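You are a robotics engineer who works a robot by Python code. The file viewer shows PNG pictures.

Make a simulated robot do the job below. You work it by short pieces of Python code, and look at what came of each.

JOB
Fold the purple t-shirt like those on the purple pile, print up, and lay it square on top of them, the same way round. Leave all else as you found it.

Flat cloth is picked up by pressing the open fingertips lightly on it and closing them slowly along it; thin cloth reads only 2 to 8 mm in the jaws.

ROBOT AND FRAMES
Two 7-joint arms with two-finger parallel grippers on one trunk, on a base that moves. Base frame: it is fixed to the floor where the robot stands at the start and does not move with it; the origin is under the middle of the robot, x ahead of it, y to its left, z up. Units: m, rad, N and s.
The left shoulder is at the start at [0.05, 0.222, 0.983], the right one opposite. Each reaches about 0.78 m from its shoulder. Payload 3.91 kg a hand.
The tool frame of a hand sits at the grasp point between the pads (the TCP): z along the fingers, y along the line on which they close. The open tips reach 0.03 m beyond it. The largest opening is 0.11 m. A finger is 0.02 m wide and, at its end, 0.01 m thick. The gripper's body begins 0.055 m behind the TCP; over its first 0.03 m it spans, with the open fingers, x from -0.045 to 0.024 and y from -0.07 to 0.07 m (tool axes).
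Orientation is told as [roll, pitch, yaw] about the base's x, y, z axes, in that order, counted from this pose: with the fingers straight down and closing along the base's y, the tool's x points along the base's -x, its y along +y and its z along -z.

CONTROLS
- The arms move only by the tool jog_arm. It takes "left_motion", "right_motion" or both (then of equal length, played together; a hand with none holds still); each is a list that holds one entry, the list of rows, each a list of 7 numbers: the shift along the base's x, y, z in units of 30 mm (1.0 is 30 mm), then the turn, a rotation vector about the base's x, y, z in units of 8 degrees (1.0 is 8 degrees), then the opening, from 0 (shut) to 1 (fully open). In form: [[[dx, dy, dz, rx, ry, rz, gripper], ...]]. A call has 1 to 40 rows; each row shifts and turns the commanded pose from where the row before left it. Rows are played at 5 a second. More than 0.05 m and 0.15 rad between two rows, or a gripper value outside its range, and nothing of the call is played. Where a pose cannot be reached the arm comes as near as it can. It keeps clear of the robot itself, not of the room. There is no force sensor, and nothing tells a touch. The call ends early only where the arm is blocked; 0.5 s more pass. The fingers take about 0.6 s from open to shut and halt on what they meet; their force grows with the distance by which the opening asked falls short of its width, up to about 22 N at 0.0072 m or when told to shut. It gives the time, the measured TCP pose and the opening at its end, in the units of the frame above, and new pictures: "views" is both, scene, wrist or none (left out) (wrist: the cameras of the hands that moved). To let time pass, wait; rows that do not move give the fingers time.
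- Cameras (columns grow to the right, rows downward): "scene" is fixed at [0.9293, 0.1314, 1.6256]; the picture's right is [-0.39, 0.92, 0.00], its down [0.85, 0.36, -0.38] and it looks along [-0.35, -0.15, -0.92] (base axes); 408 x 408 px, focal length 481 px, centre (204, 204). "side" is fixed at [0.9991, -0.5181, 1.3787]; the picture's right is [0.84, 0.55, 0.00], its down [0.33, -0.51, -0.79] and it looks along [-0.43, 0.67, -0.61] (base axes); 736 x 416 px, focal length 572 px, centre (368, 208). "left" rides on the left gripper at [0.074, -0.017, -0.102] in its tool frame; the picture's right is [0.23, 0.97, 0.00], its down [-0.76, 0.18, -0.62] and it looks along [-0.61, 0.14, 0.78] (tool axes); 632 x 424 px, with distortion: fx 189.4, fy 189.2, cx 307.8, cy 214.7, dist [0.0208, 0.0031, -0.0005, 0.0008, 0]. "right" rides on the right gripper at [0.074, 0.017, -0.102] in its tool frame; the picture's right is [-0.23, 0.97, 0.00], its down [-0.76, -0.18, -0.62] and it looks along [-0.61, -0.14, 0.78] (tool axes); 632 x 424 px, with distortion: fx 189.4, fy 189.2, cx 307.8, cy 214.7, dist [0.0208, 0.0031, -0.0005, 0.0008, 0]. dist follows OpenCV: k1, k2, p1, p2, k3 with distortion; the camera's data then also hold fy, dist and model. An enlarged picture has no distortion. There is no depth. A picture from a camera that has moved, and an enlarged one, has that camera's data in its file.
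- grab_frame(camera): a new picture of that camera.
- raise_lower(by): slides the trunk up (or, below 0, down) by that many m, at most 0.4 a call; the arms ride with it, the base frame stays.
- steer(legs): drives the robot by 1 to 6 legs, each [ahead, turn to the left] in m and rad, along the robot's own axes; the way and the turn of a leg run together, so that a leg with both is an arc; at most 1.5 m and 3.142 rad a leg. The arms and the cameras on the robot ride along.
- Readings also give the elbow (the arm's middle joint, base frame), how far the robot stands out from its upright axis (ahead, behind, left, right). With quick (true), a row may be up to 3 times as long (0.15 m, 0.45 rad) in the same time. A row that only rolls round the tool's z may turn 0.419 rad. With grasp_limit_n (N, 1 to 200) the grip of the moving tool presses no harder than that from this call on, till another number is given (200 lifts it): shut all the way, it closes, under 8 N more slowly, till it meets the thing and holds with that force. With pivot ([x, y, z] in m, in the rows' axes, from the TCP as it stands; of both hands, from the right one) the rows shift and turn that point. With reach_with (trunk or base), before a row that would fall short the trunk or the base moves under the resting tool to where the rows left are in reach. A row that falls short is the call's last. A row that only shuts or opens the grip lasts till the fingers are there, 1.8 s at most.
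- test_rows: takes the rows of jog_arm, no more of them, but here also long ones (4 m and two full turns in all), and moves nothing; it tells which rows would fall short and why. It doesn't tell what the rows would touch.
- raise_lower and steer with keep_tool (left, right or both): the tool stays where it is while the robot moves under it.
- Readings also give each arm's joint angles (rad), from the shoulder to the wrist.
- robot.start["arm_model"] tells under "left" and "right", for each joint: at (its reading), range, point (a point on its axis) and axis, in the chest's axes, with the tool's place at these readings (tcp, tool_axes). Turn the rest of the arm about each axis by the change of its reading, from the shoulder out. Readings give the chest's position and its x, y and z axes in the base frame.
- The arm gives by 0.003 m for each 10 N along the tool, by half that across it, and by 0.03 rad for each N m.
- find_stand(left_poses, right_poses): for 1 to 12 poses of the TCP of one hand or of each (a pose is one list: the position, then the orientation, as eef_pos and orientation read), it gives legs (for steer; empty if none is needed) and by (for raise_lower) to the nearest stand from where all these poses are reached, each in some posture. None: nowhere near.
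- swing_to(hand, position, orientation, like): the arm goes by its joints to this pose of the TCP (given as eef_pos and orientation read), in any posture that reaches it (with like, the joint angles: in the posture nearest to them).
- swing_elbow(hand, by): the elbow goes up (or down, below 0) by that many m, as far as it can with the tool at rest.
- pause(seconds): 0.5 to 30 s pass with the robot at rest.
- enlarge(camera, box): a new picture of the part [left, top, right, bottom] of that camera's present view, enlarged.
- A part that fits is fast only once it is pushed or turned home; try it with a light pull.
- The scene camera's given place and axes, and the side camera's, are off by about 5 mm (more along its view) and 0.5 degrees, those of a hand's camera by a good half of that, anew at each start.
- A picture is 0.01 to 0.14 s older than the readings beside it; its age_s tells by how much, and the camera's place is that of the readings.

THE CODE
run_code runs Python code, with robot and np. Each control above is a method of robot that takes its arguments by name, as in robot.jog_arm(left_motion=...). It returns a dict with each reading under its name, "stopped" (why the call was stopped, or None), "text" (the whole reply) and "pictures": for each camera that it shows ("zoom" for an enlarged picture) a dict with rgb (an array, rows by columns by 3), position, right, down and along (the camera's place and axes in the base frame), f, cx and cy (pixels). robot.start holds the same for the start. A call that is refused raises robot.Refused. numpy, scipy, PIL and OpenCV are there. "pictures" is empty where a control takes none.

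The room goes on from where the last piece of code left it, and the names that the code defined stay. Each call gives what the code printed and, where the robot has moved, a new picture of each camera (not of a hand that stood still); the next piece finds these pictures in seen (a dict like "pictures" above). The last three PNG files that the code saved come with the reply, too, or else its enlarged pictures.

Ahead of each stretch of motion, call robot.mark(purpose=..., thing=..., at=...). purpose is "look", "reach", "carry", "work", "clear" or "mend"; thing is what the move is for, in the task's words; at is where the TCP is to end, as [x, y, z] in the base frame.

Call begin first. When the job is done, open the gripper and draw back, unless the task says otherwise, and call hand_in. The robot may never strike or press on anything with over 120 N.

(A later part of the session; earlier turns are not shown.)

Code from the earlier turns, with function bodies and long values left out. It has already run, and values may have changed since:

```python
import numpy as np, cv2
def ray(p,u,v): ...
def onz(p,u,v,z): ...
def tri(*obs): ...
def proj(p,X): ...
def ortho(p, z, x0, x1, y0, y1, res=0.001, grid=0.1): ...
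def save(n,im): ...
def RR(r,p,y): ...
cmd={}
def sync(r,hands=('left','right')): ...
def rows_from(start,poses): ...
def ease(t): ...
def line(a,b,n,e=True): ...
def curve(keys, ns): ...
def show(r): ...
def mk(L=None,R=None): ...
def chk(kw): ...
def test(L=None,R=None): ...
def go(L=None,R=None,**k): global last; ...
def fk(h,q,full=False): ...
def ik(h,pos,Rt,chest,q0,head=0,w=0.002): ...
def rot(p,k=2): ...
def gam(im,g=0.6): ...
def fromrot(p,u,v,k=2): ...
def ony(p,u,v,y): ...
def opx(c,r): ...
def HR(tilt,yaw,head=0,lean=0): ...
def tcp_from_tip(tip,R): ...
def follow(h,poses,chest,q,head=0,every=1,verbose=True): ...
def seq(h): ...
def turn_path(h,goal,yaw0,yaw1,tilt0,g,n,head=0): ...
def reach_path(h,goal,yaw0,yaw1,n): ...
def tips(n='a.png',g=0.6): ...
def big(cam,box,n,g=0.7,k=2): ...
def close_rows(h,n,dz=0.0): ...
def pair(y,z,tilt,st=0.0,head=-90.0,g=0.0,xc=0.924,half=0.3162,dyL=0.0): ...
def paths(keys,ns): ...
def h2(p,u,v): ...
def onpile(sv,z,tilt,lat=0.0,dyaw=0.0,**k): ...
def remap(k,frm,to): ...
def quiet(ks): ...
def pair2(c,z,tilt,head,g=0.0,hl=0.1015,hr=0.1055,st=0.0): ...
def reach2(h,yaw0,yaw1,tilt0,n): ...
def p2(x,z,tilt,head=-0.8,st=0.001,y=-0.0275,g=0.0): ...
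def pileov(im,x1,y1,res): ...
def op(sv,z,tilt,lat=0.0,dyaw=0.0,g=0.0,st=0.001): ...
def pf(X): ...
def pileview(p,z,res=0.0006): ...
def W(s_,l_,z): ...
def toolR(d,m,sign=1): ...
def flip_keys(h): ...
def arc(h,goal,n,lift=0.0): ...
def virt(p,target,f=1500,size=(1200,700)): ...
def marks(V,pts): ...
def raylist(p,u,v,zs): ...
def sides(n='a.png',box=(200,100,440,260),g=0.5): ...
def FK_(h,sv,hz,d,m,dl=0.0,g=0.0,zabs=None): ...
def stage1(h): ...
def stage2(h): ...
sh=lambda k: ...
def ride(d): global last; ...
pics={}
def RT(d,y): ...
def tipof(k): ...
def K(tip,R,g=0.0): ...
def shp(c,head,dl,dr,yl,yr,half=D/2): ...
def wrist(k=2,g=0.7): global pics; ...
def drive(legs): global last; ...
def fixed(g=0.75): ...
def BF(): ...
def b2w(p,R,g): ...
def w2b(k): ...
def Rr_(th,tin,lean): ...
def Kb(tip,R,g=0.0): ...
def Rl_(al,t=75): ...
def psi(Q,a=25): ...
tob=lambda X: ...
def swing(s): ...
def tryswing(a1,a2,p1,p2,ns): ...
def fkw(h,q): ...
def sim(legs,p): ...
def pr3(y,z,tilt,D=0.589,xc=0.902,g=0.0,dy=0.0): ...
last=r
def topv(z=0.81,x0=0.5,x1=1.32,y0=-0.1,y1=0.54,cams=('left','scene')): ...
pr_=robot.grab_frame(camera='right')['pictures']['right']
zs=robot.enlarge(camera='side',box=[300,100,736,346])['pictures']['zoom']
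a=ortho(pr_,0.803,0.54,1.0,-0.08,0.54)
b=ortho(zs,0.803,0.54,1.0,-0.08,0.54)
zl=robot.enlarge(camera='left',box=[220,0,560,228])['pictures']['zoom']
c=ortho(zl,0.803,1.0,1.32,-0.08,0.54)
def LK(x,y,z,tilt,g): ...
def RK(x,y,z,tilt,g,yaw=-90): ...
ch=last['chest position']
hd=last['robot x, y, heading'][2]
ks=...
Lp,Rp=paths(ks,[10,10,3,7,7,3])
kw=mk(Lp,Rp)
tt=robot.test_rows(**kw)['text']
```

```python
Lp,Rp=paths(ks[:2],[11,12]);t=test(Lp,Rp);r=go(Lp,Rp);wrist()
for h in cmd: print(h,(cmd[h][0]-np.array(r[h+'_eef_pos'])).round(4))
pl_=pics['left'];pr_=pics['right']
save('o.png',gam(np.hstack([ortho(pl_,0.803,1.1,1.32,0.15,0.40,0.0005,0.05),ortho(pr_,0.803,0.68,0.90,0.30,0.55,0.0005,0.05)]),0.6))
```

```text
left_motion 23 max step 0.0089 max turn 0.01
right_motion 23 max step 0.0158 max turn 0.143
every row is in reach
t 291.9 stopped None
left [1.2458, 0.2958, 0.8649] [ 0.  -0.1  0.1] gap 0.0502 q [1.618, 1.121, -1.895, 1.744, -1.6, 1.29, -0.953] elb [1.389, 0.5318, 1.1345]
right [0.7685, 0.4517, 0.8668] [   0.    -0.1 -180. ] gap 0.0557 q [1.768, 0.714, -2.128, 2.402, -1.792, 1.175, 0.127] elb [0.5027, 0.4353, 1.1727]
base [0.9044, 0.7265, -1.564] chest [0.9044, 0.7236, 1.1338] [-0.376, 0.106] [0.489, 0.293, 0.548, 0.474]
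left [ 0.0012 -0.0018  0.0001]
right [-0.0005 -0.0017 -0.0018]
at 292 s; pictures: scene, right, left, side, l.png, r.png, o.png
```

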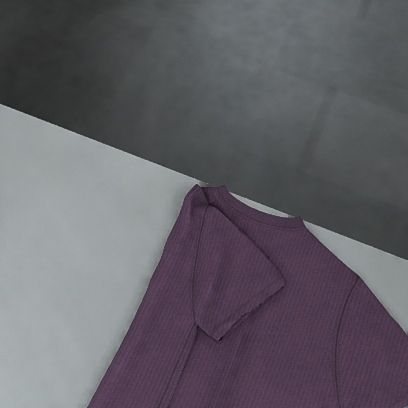

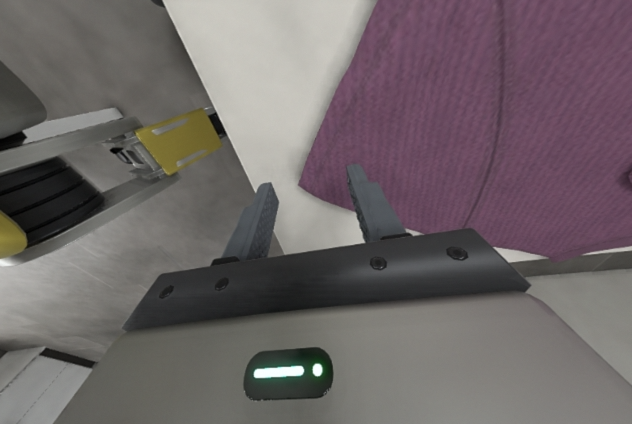

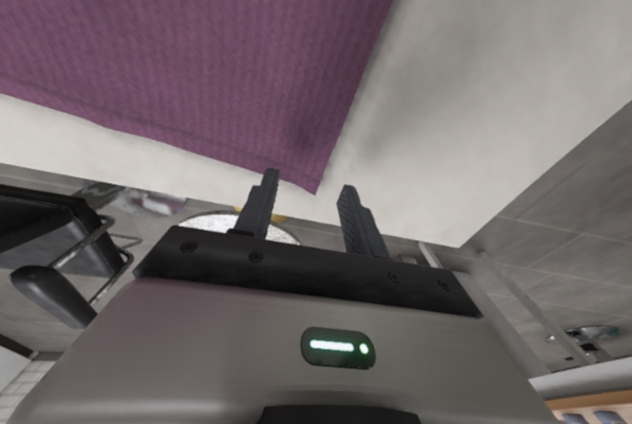

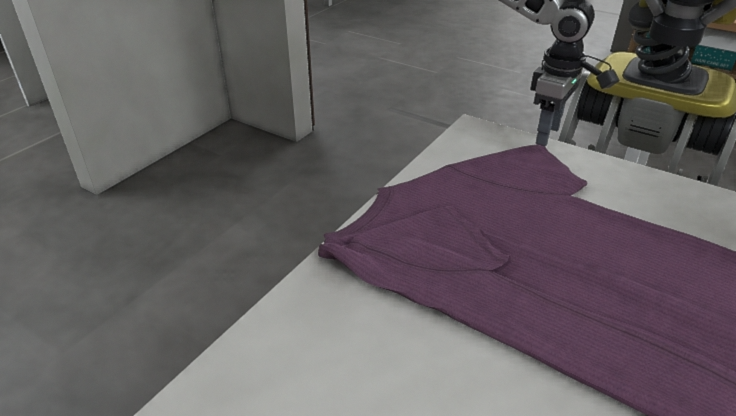

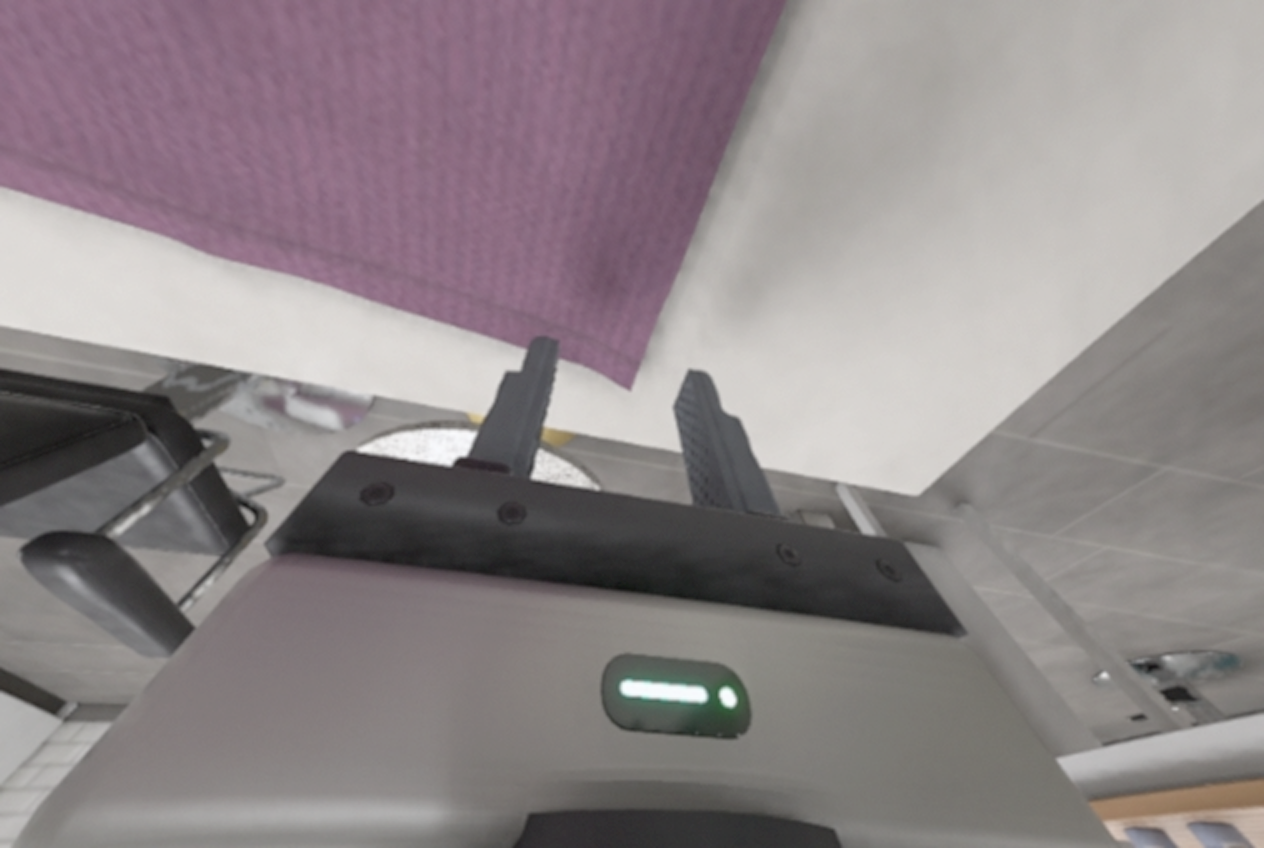

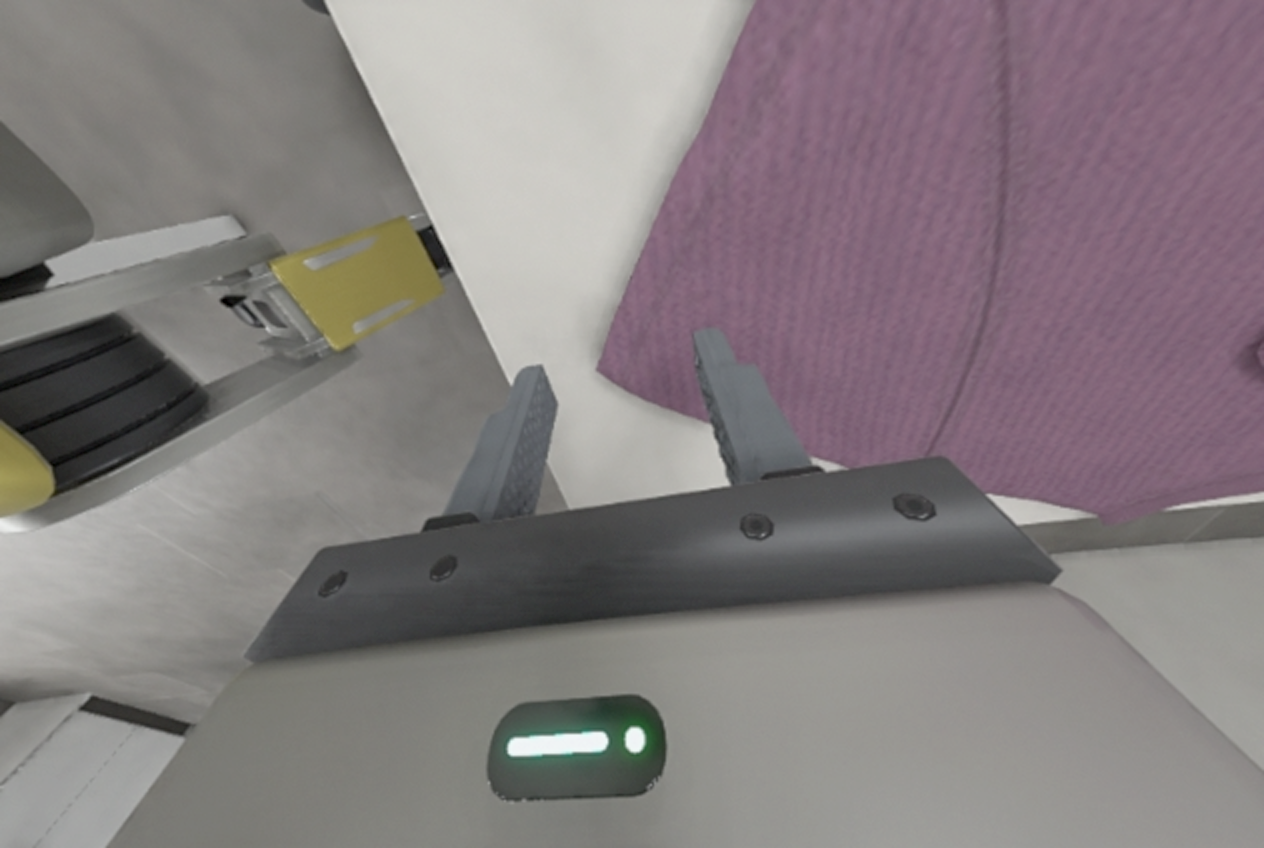

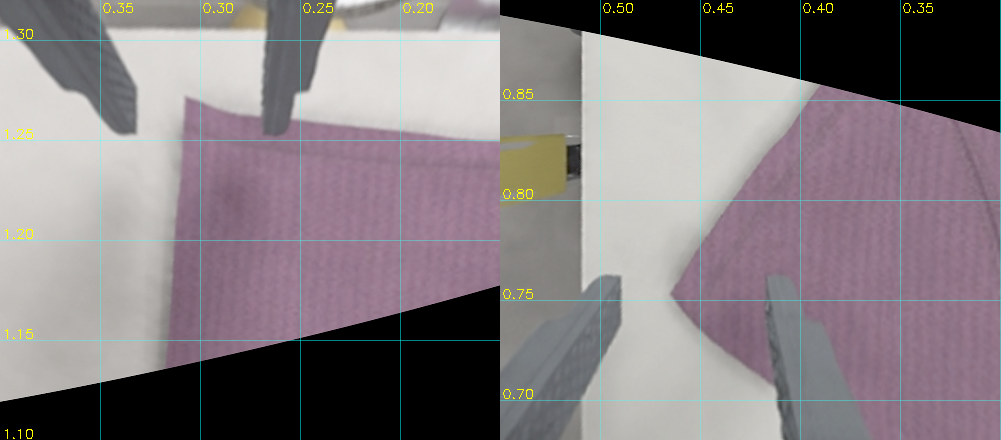

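```python
Lp=line(cmd['left'],LK(1.238,0.2865,0.8005,0,0.45),5);Rp=line(cmd['right'],RK(0.760,0.4395,0.799,0,0.5),5)
n=10
Lp+=[Lp[-1]];Rp+=[Rp[-1]]
for i in range(1,n+3):
    f=min(1,i/n);fm=min(1,max(0,i-0.5)/n)
    Lp.append(LK(1.238,0.2865-0.016*fm,0.8005,0,0.45*(1-f)));Rp.append(RK(0.760,0.4395-0.018*fm,0.799,0,0.5*(1-f)))
t=test(Lp,Rp)
if 'every row' in t['text']:
    r=go(Lp,Rp)
    big('left',[215,100,395,260],'a.png',0.55,1.6);big('right',[215,100,395,260],'b.png',0.55,1.6);big('side',[480,100,620,200],'c.png',0.6,1.4)
```

```text
left_motion 18 max step 0.009 max turn 0.0
right_motion 18 max step 0.0095 max turn 0.0
every row is in reach
t 296.1 stopped None
left [1.2371, 0.2717, 0.8325] [-0.1 -0.3  0. ] gap 0.0048 q [1.573, 1.007, -1.944, 1.611, -1.59, 1.197, -0.97] elb [1.3723, 0.5023, 1.1285]
right [0.759, 0.4239, 0.8324] [  -0.1    0.1 -179.7] gap 0.0054 q [1.695, 0.719, -2.166, 2.269, -1.841, 1.119, 0.017] elb [0.5043, 0.4347, 1.1525]
base [0.9044, 0.7266, -1.564] chest [0.9048, 0.7248, 1.1345] [-0.376, 0.106] [0.512, 0.293, 0.532, 0.476]
at 296 s; pictures: scene, right, left, side, a.png, b.png, c.png
```

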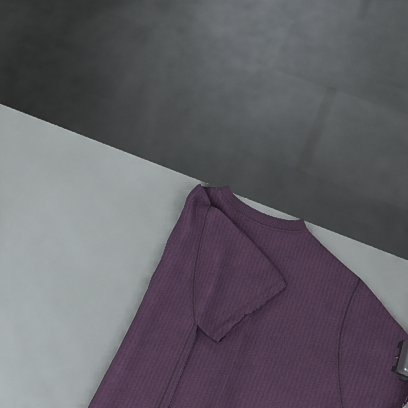

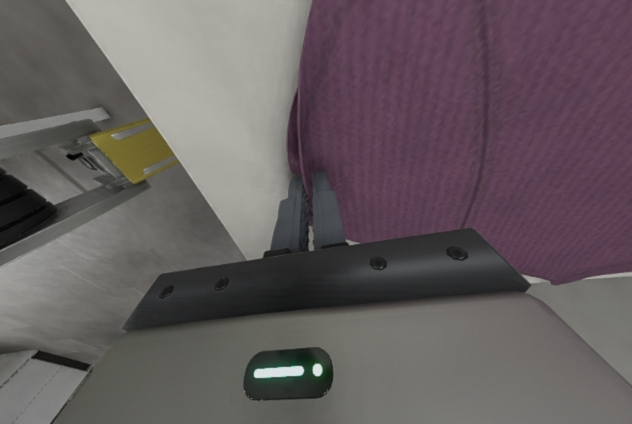

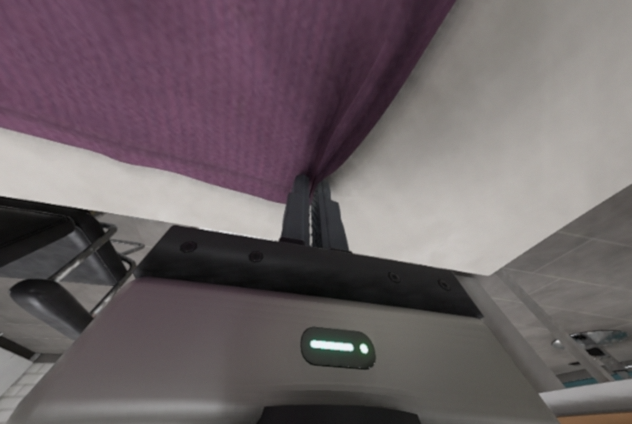

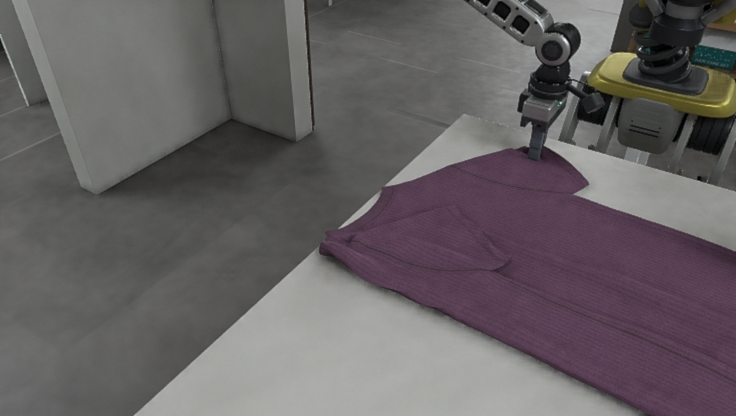

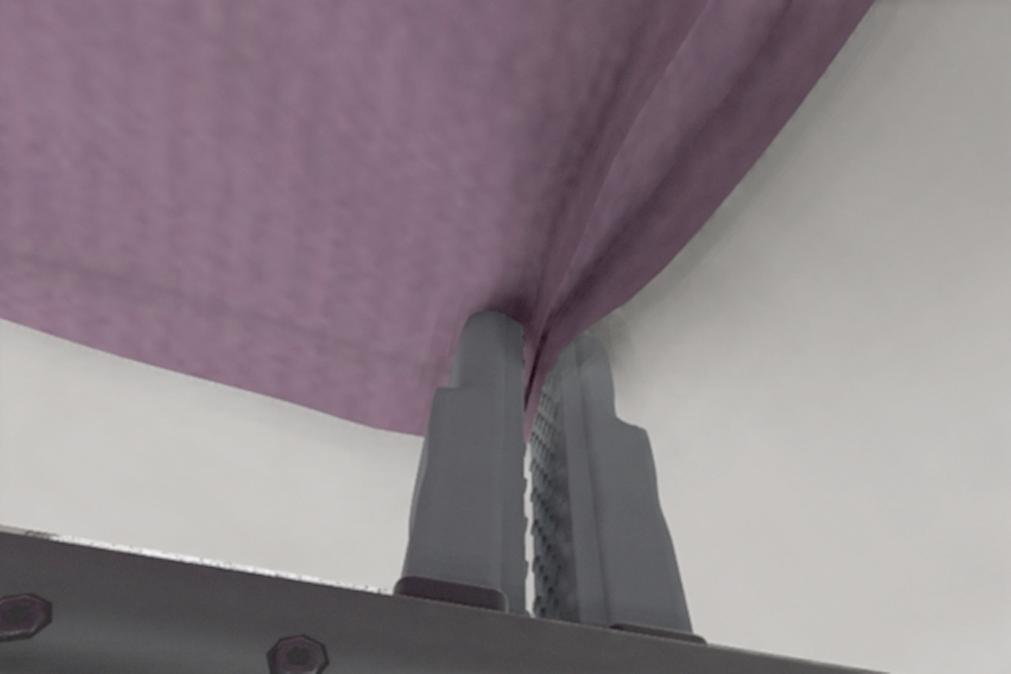

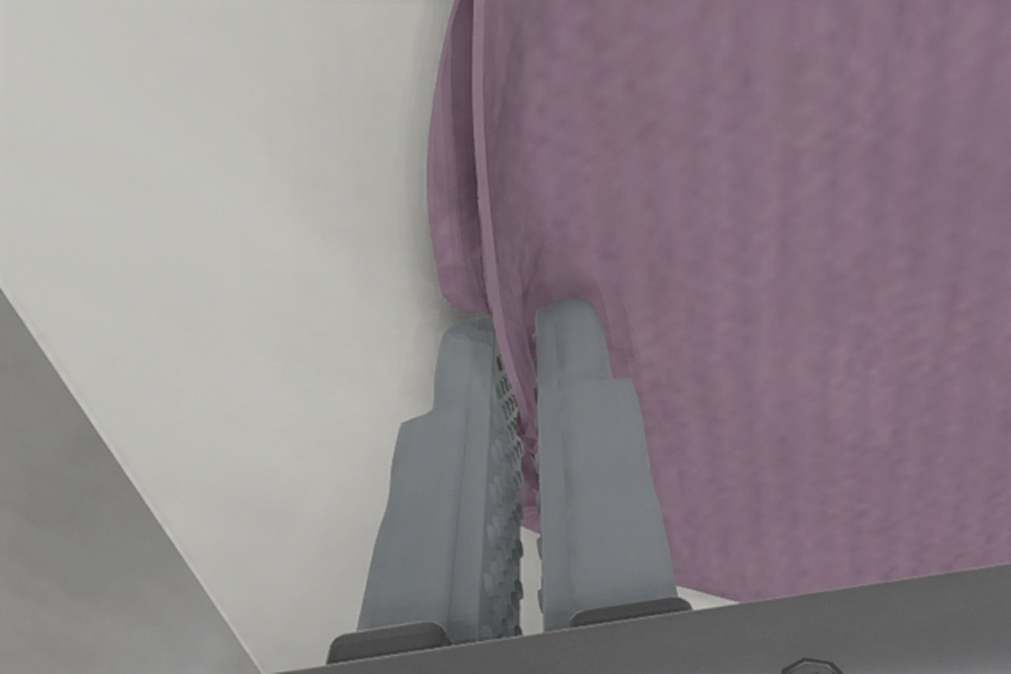

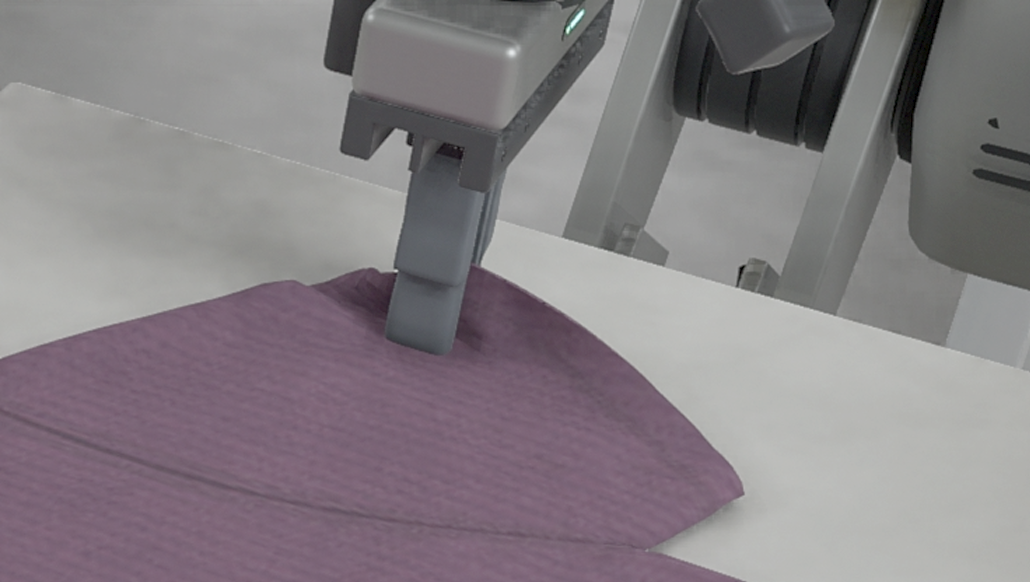

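```python
N=26;Lp=[];Rp=[]
for i in range(1,N+1):
    s=0.5*ease(i/N)+0.5*i/N;ph=np.pi*s;k=1-0.06*abs(np.sin(2*ph))
    Rp.append(RK(0.760,0.2415+0.180*np.cos(ph)*k,0.801+0.182*np.sin(ph)*k+0.024*s,14*s,0))
    Lp.append(LK(1.238,0.233+0.0375*np.cos(ph),0.802+0.050*np.sin(ph)+0.020*s,-18*s,0))
print(np.round([np.linalg.norm(tipof(a)-tipof(b)) for a,b in zip(Lp,Rp)],3))
t=test(Lp,Rp)
if 'every row' in t['text']:
    robot.mark(purpose='work',thing='purple t-shirt (second side fold)',at=[float(v) for v in Rp[-1][0]])
    r=go(Lp,Rp);wrist();fixed();topv(0.81,cams=('left','scene'))
```

```text
[0.501 0.5   0.499 0.498 0.497 0.497 0.496 0.496 0.495 0.495 0.495 0.496
 0.496 0.495 0.494 0.494 0.493 0.493 0.493 0.494 0.494 0.494 0.495 0.495
 0.496 0.496]
left_motion 26 max step 0.0068 max turn 0.014
right_motion 26 max step 0.0243 max turn 0.011
every row is in reach
t 302.2 stopped None
left [1.238, 0.1873, 0.8503] [17.7  0.   0.1] gap 0.0045 q [1.478, 0.499, -1.862, 0.66, -1.311, 1.607, -1.44] elb [1.2572, 0.4065, 1.1047]
right [0.7596, 0.0699, 0.8545] [  14.2    0.1 -179.9] gap 0.0037 q [1.504, 0.169, -1.911, 0.639, -1.443, 1.089, -1.072] elb [0.6546, 0.3744, 1.1072]
base [0.9044, 0.7265, -1.564] chest [0.9056, 0.7235, 1.134] [-0.376, 0.106] [0.694, 0.293, 0.411, 0.323]
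at 302 s; pictures: scene, right, left, side, sc.png, si.png, o.png
```

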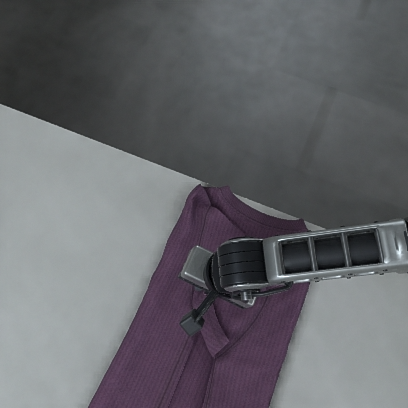

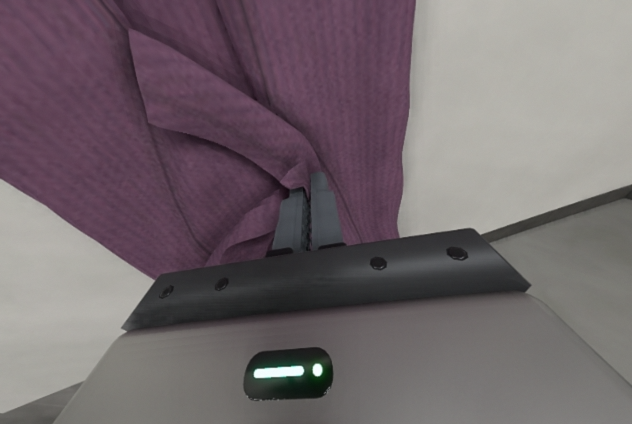

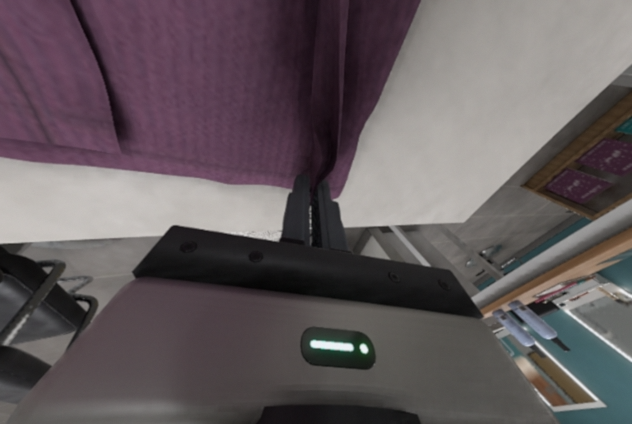

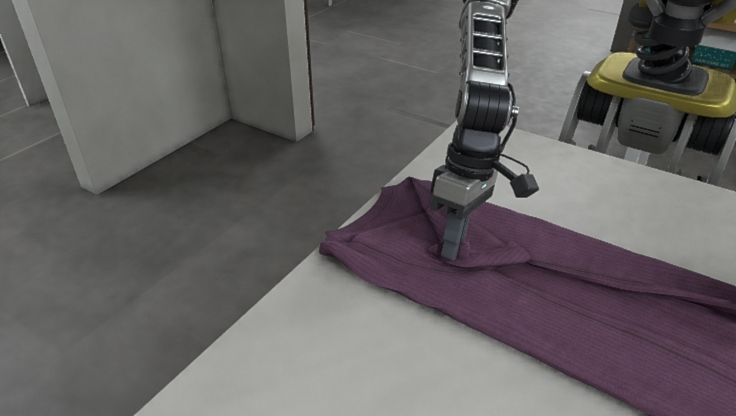

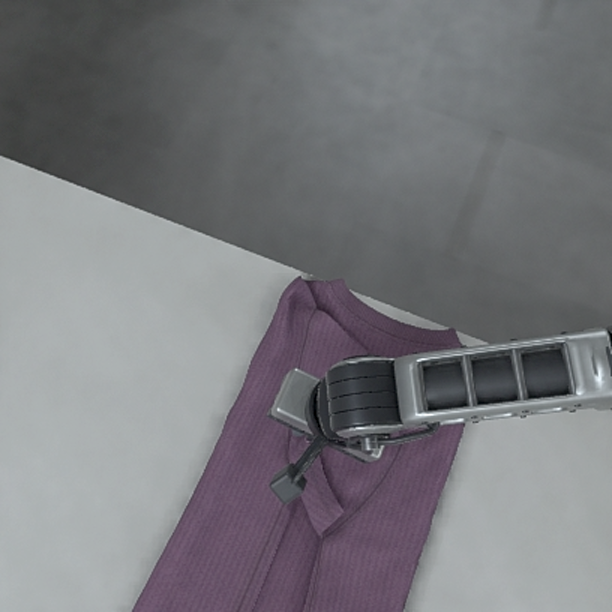

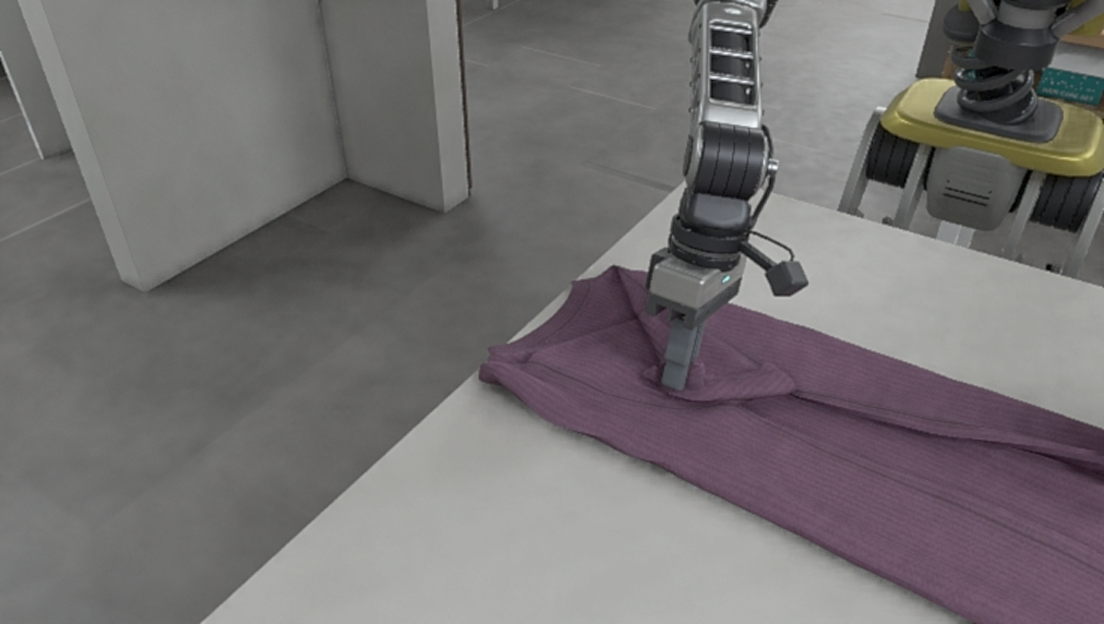

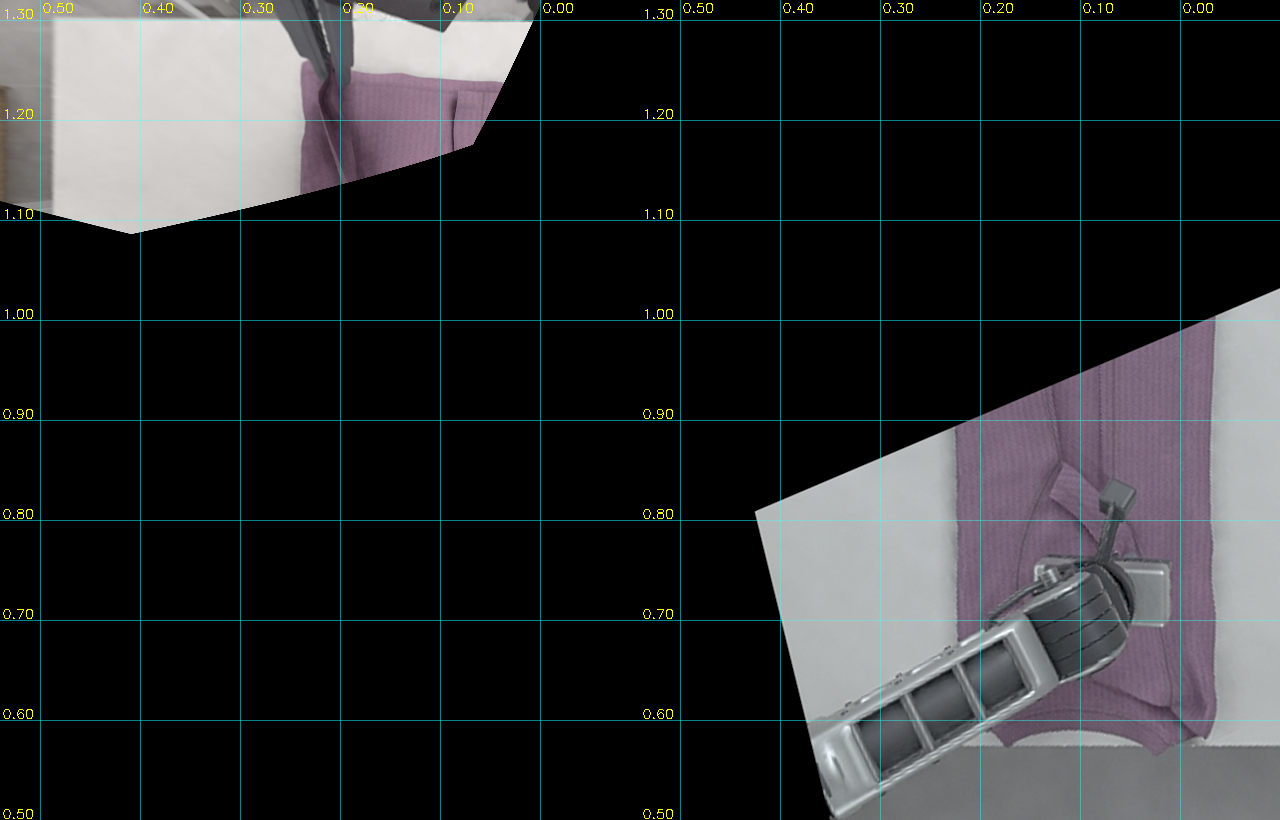

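```python
ks=[{'left':LK(1.239,0.166,0.820,-12,0),'right':RK(0.760,0.062,0.824,14,0)},
    {'left':LK(1.239,0.156,0.818,-9,0.22),'right':RK(0.760,0.052,0.824,17,0.22)},
    {'left':LK(1.239,0.118,0.822,0,0.25),'right':RK(0.760,0.005,0.830,30,0.25)},
    {'left':LK(1.235,0.112,0.87,3,0.35),'right':RK(0.755,0.005,0.88,33,0.35)},
    {'left':LK(1.20,0.20,1.02,10,0.5),'right':RK(0.66,0.22,1.03,20,0.5,-120)}]
Lp,Rp=paths(ks,[5,4,6,4,10])
t=test(Lp,Rp)
if 'every row' in t['text']:
    r=go(Lp,Rp);wrist();fixed();topv(0.81,cams=('left','scene'))
```

```text
left_motion 29 max step 0.0237 max turn 0.026
right_motion 29 max step 0.0414 max turn 0.057
every row is in reach
t 308.6 stopped None
left [1.1989, 0.2044, 1.0498] [-10.    0.1   0.2] gap 0.0552 q [1.969, 0.869, -1.822, 1.497, -1.419, 1.503, -0.972] elb [1.3445, 0.49, 1.2108]
right [0.6584, 0.2306, 1.0579] [ 17.8  10.  151.6] gap 0.0546 q [2.183, 0.92, -2.023, 1.831, -1.482, 1.299, -0.178] elb [0.4586, 0.5052, 1.2405]
base [0.9045, 0.7265, -1.564] chest [0.9058, 0.7231, 1.1337] [-0.376, 0.106] [0.568, 0.293, 0.505, 0.519]
at 309 s; pictures: scene, right, left, side, sc.png, si.png, o.png
```

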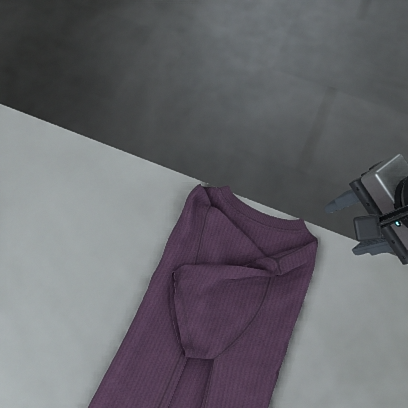

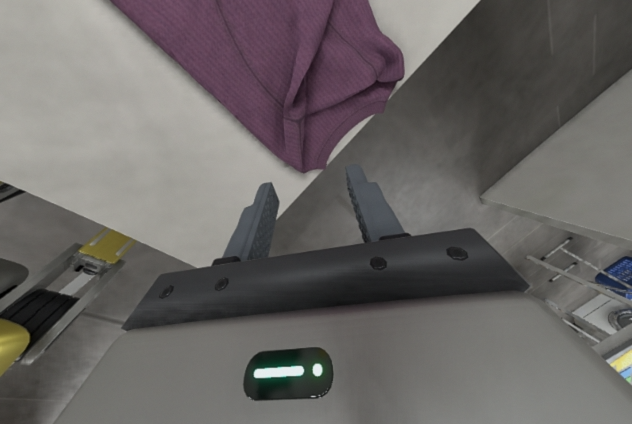

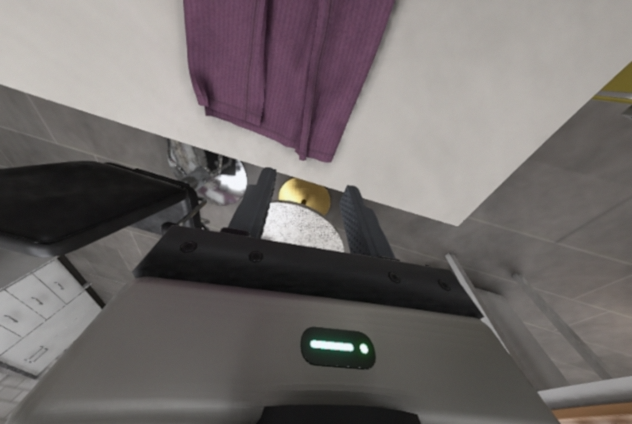

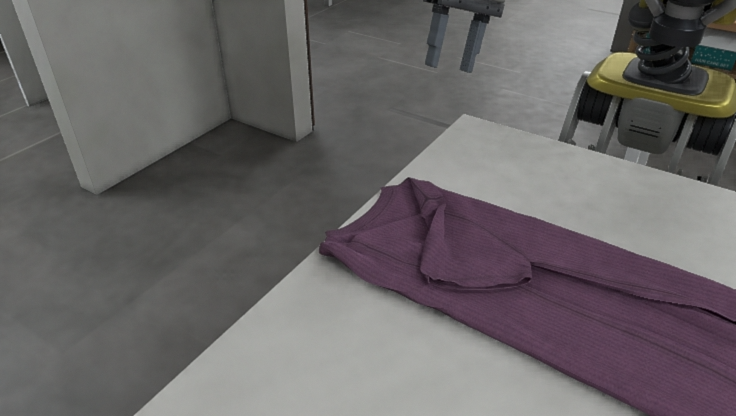

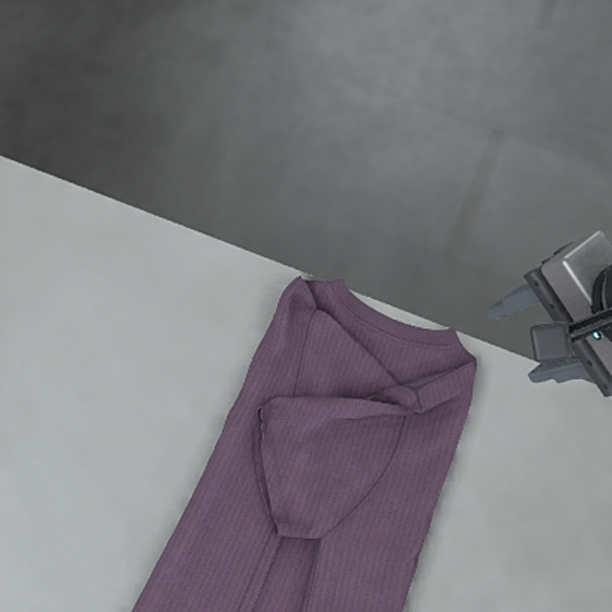

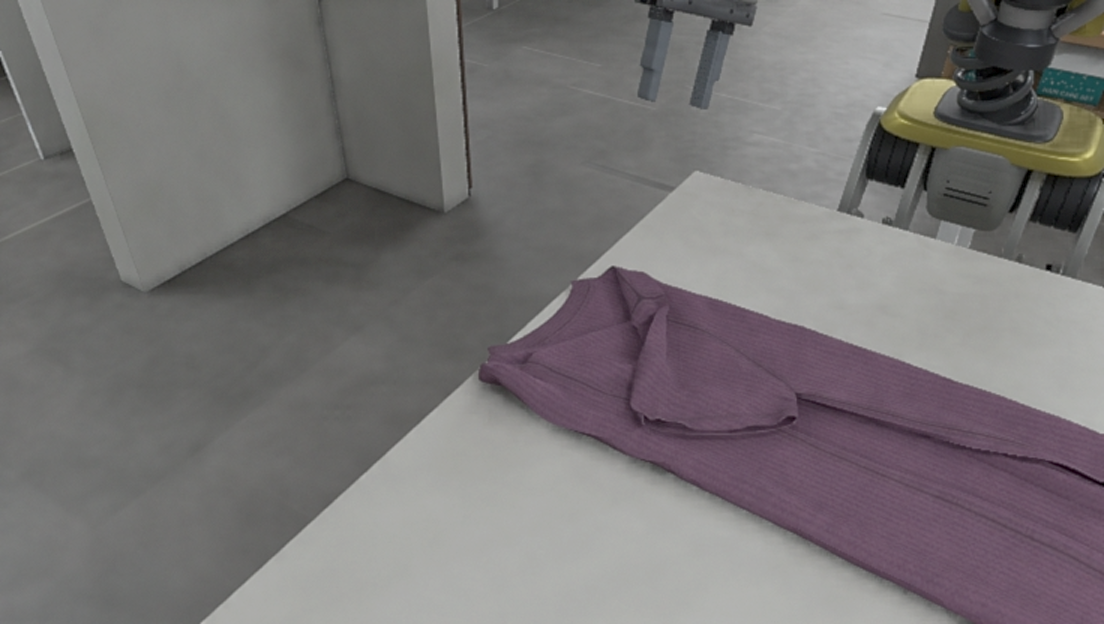

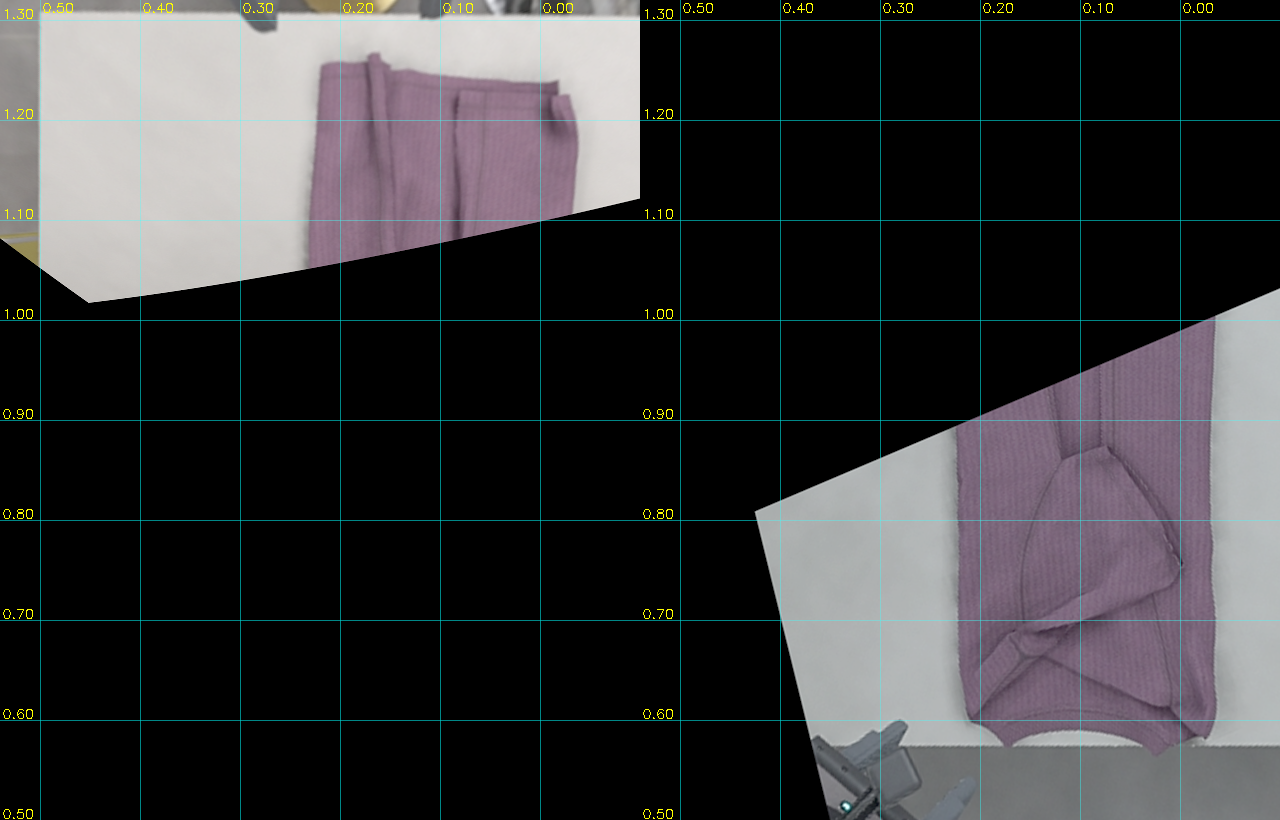

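```python
zl=big('left',[175,50,375,185],'a.png',0.55,2)
zs=big('side',[305,160,485,290],'b.png',0.6,1.7)
zc=big('scene',[170,170,330,330],'c.png',0.6,2.4)
```

```text
at 309 s; pictures: a.png, b.png, c.png
```

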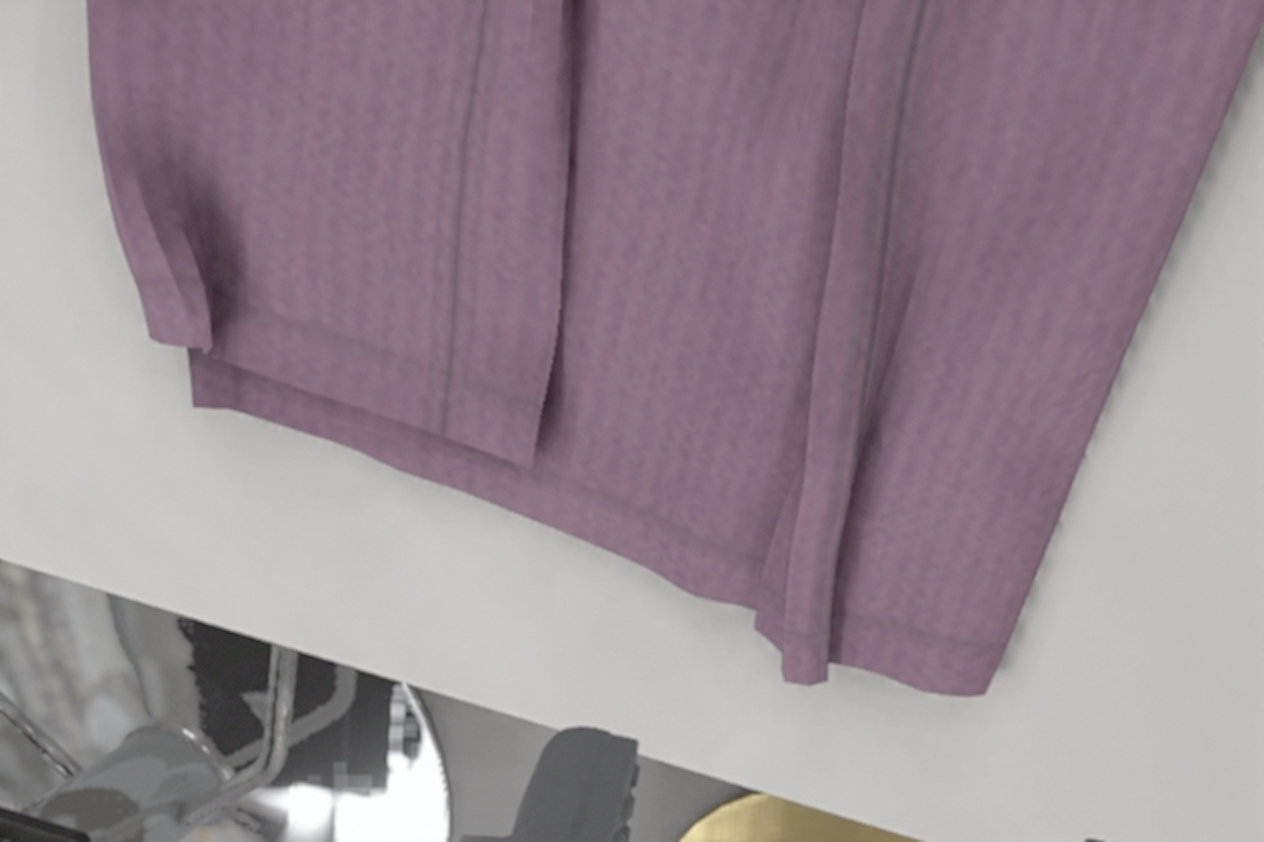

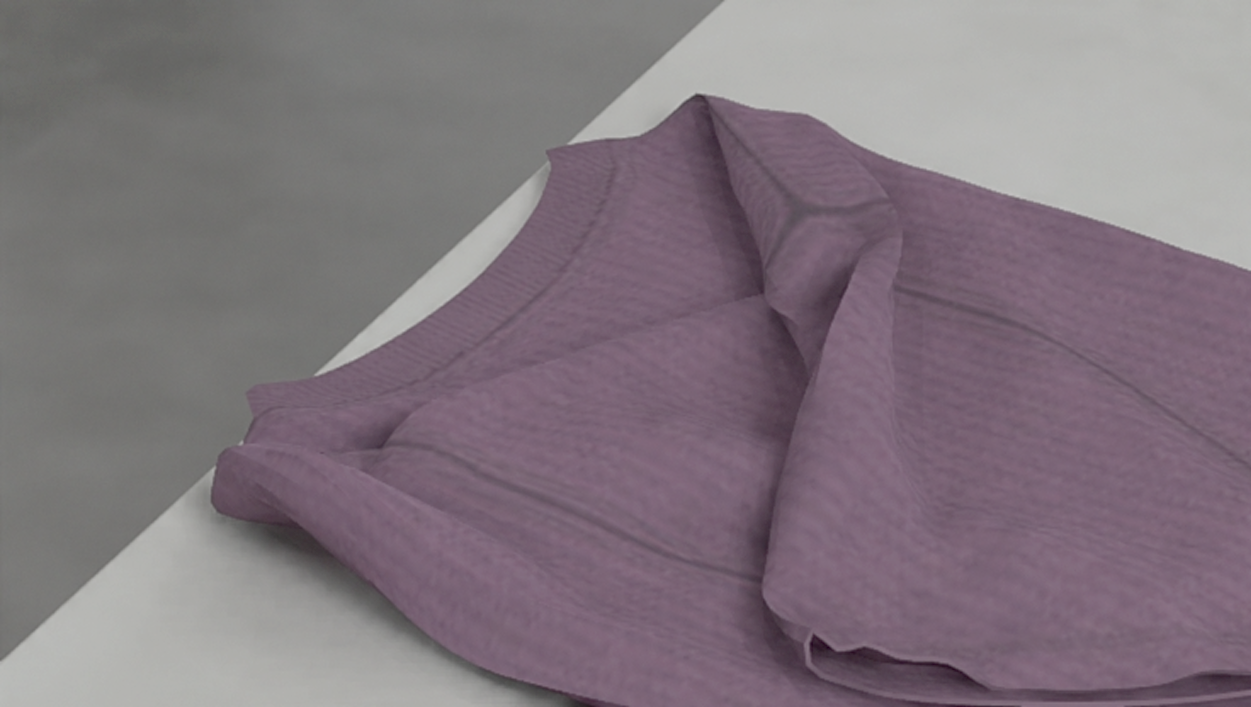

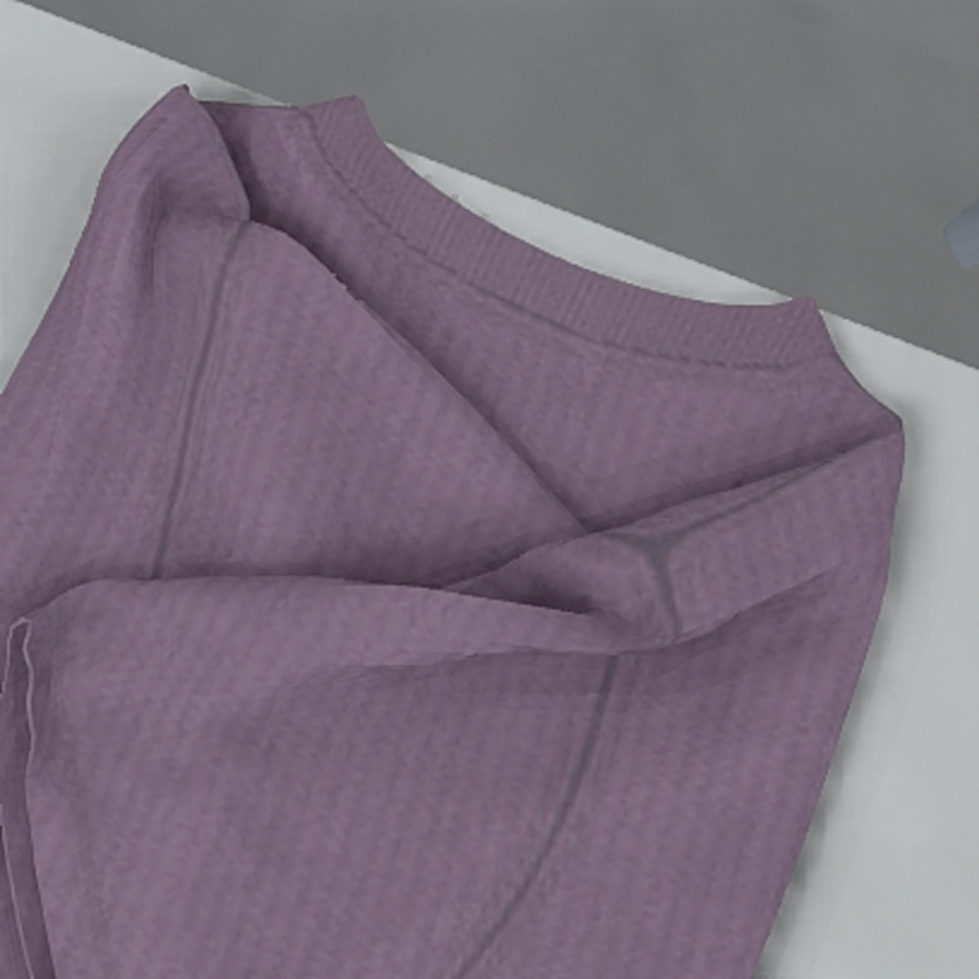

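```python
p0=last['robot x, y, heading']
legs=[[-0.10,0],[0,-np.pi-p0[2]],[0.47,0],[0.30*np.pi/2,np.pi/2],[0.415,0],[0.02*np.pi/2,np.pi/2]]
print(sim(legs,p0))
robot.mark(purpose='reach',thing='purple t-shirt (shoulders)',at=[0.66,0.19,0.85])
r=drive(legs);sync(last);ch=last['chest position'];hd=last['robot x, y, heading'][2]
wrist();topv(0.81,cams=('scene',))
```

```text
[0.1538 0.0915 0.    ]
t 325.8 stopped None
left [0.6772, 0.3881, 1.0491] [-10.   -0.2  90.4] gap 0.0552 q [1.967, 0.867, -1.819, 1.497, -1.424, 1.504, -0.967] elb [0.3957, 0.5319, 1.2101]
right [0.6497, -0.1534, 1.0567] [  17.6    9.9 -118.1] gap 0.0546 q [2.178, 0.922, -2.016, 1.827, -1.48, 1.302, -0.183] elb [0.3784, -0.3503, 1.2363]
base [0.1568, 0.0963, 0.01] chest [0.1564, 0.0934, 1.1328] [-0.376, 0.107] [0.568, 0.293, 0.504, 0.519]
left cmd-meas [-0.0001  0.0054  0.0004]
right cmd-meas [0.0041 0.0068 0.0015]
at 326 s; pictures: scene, right, left, side, l.png, r.png, o.png
```

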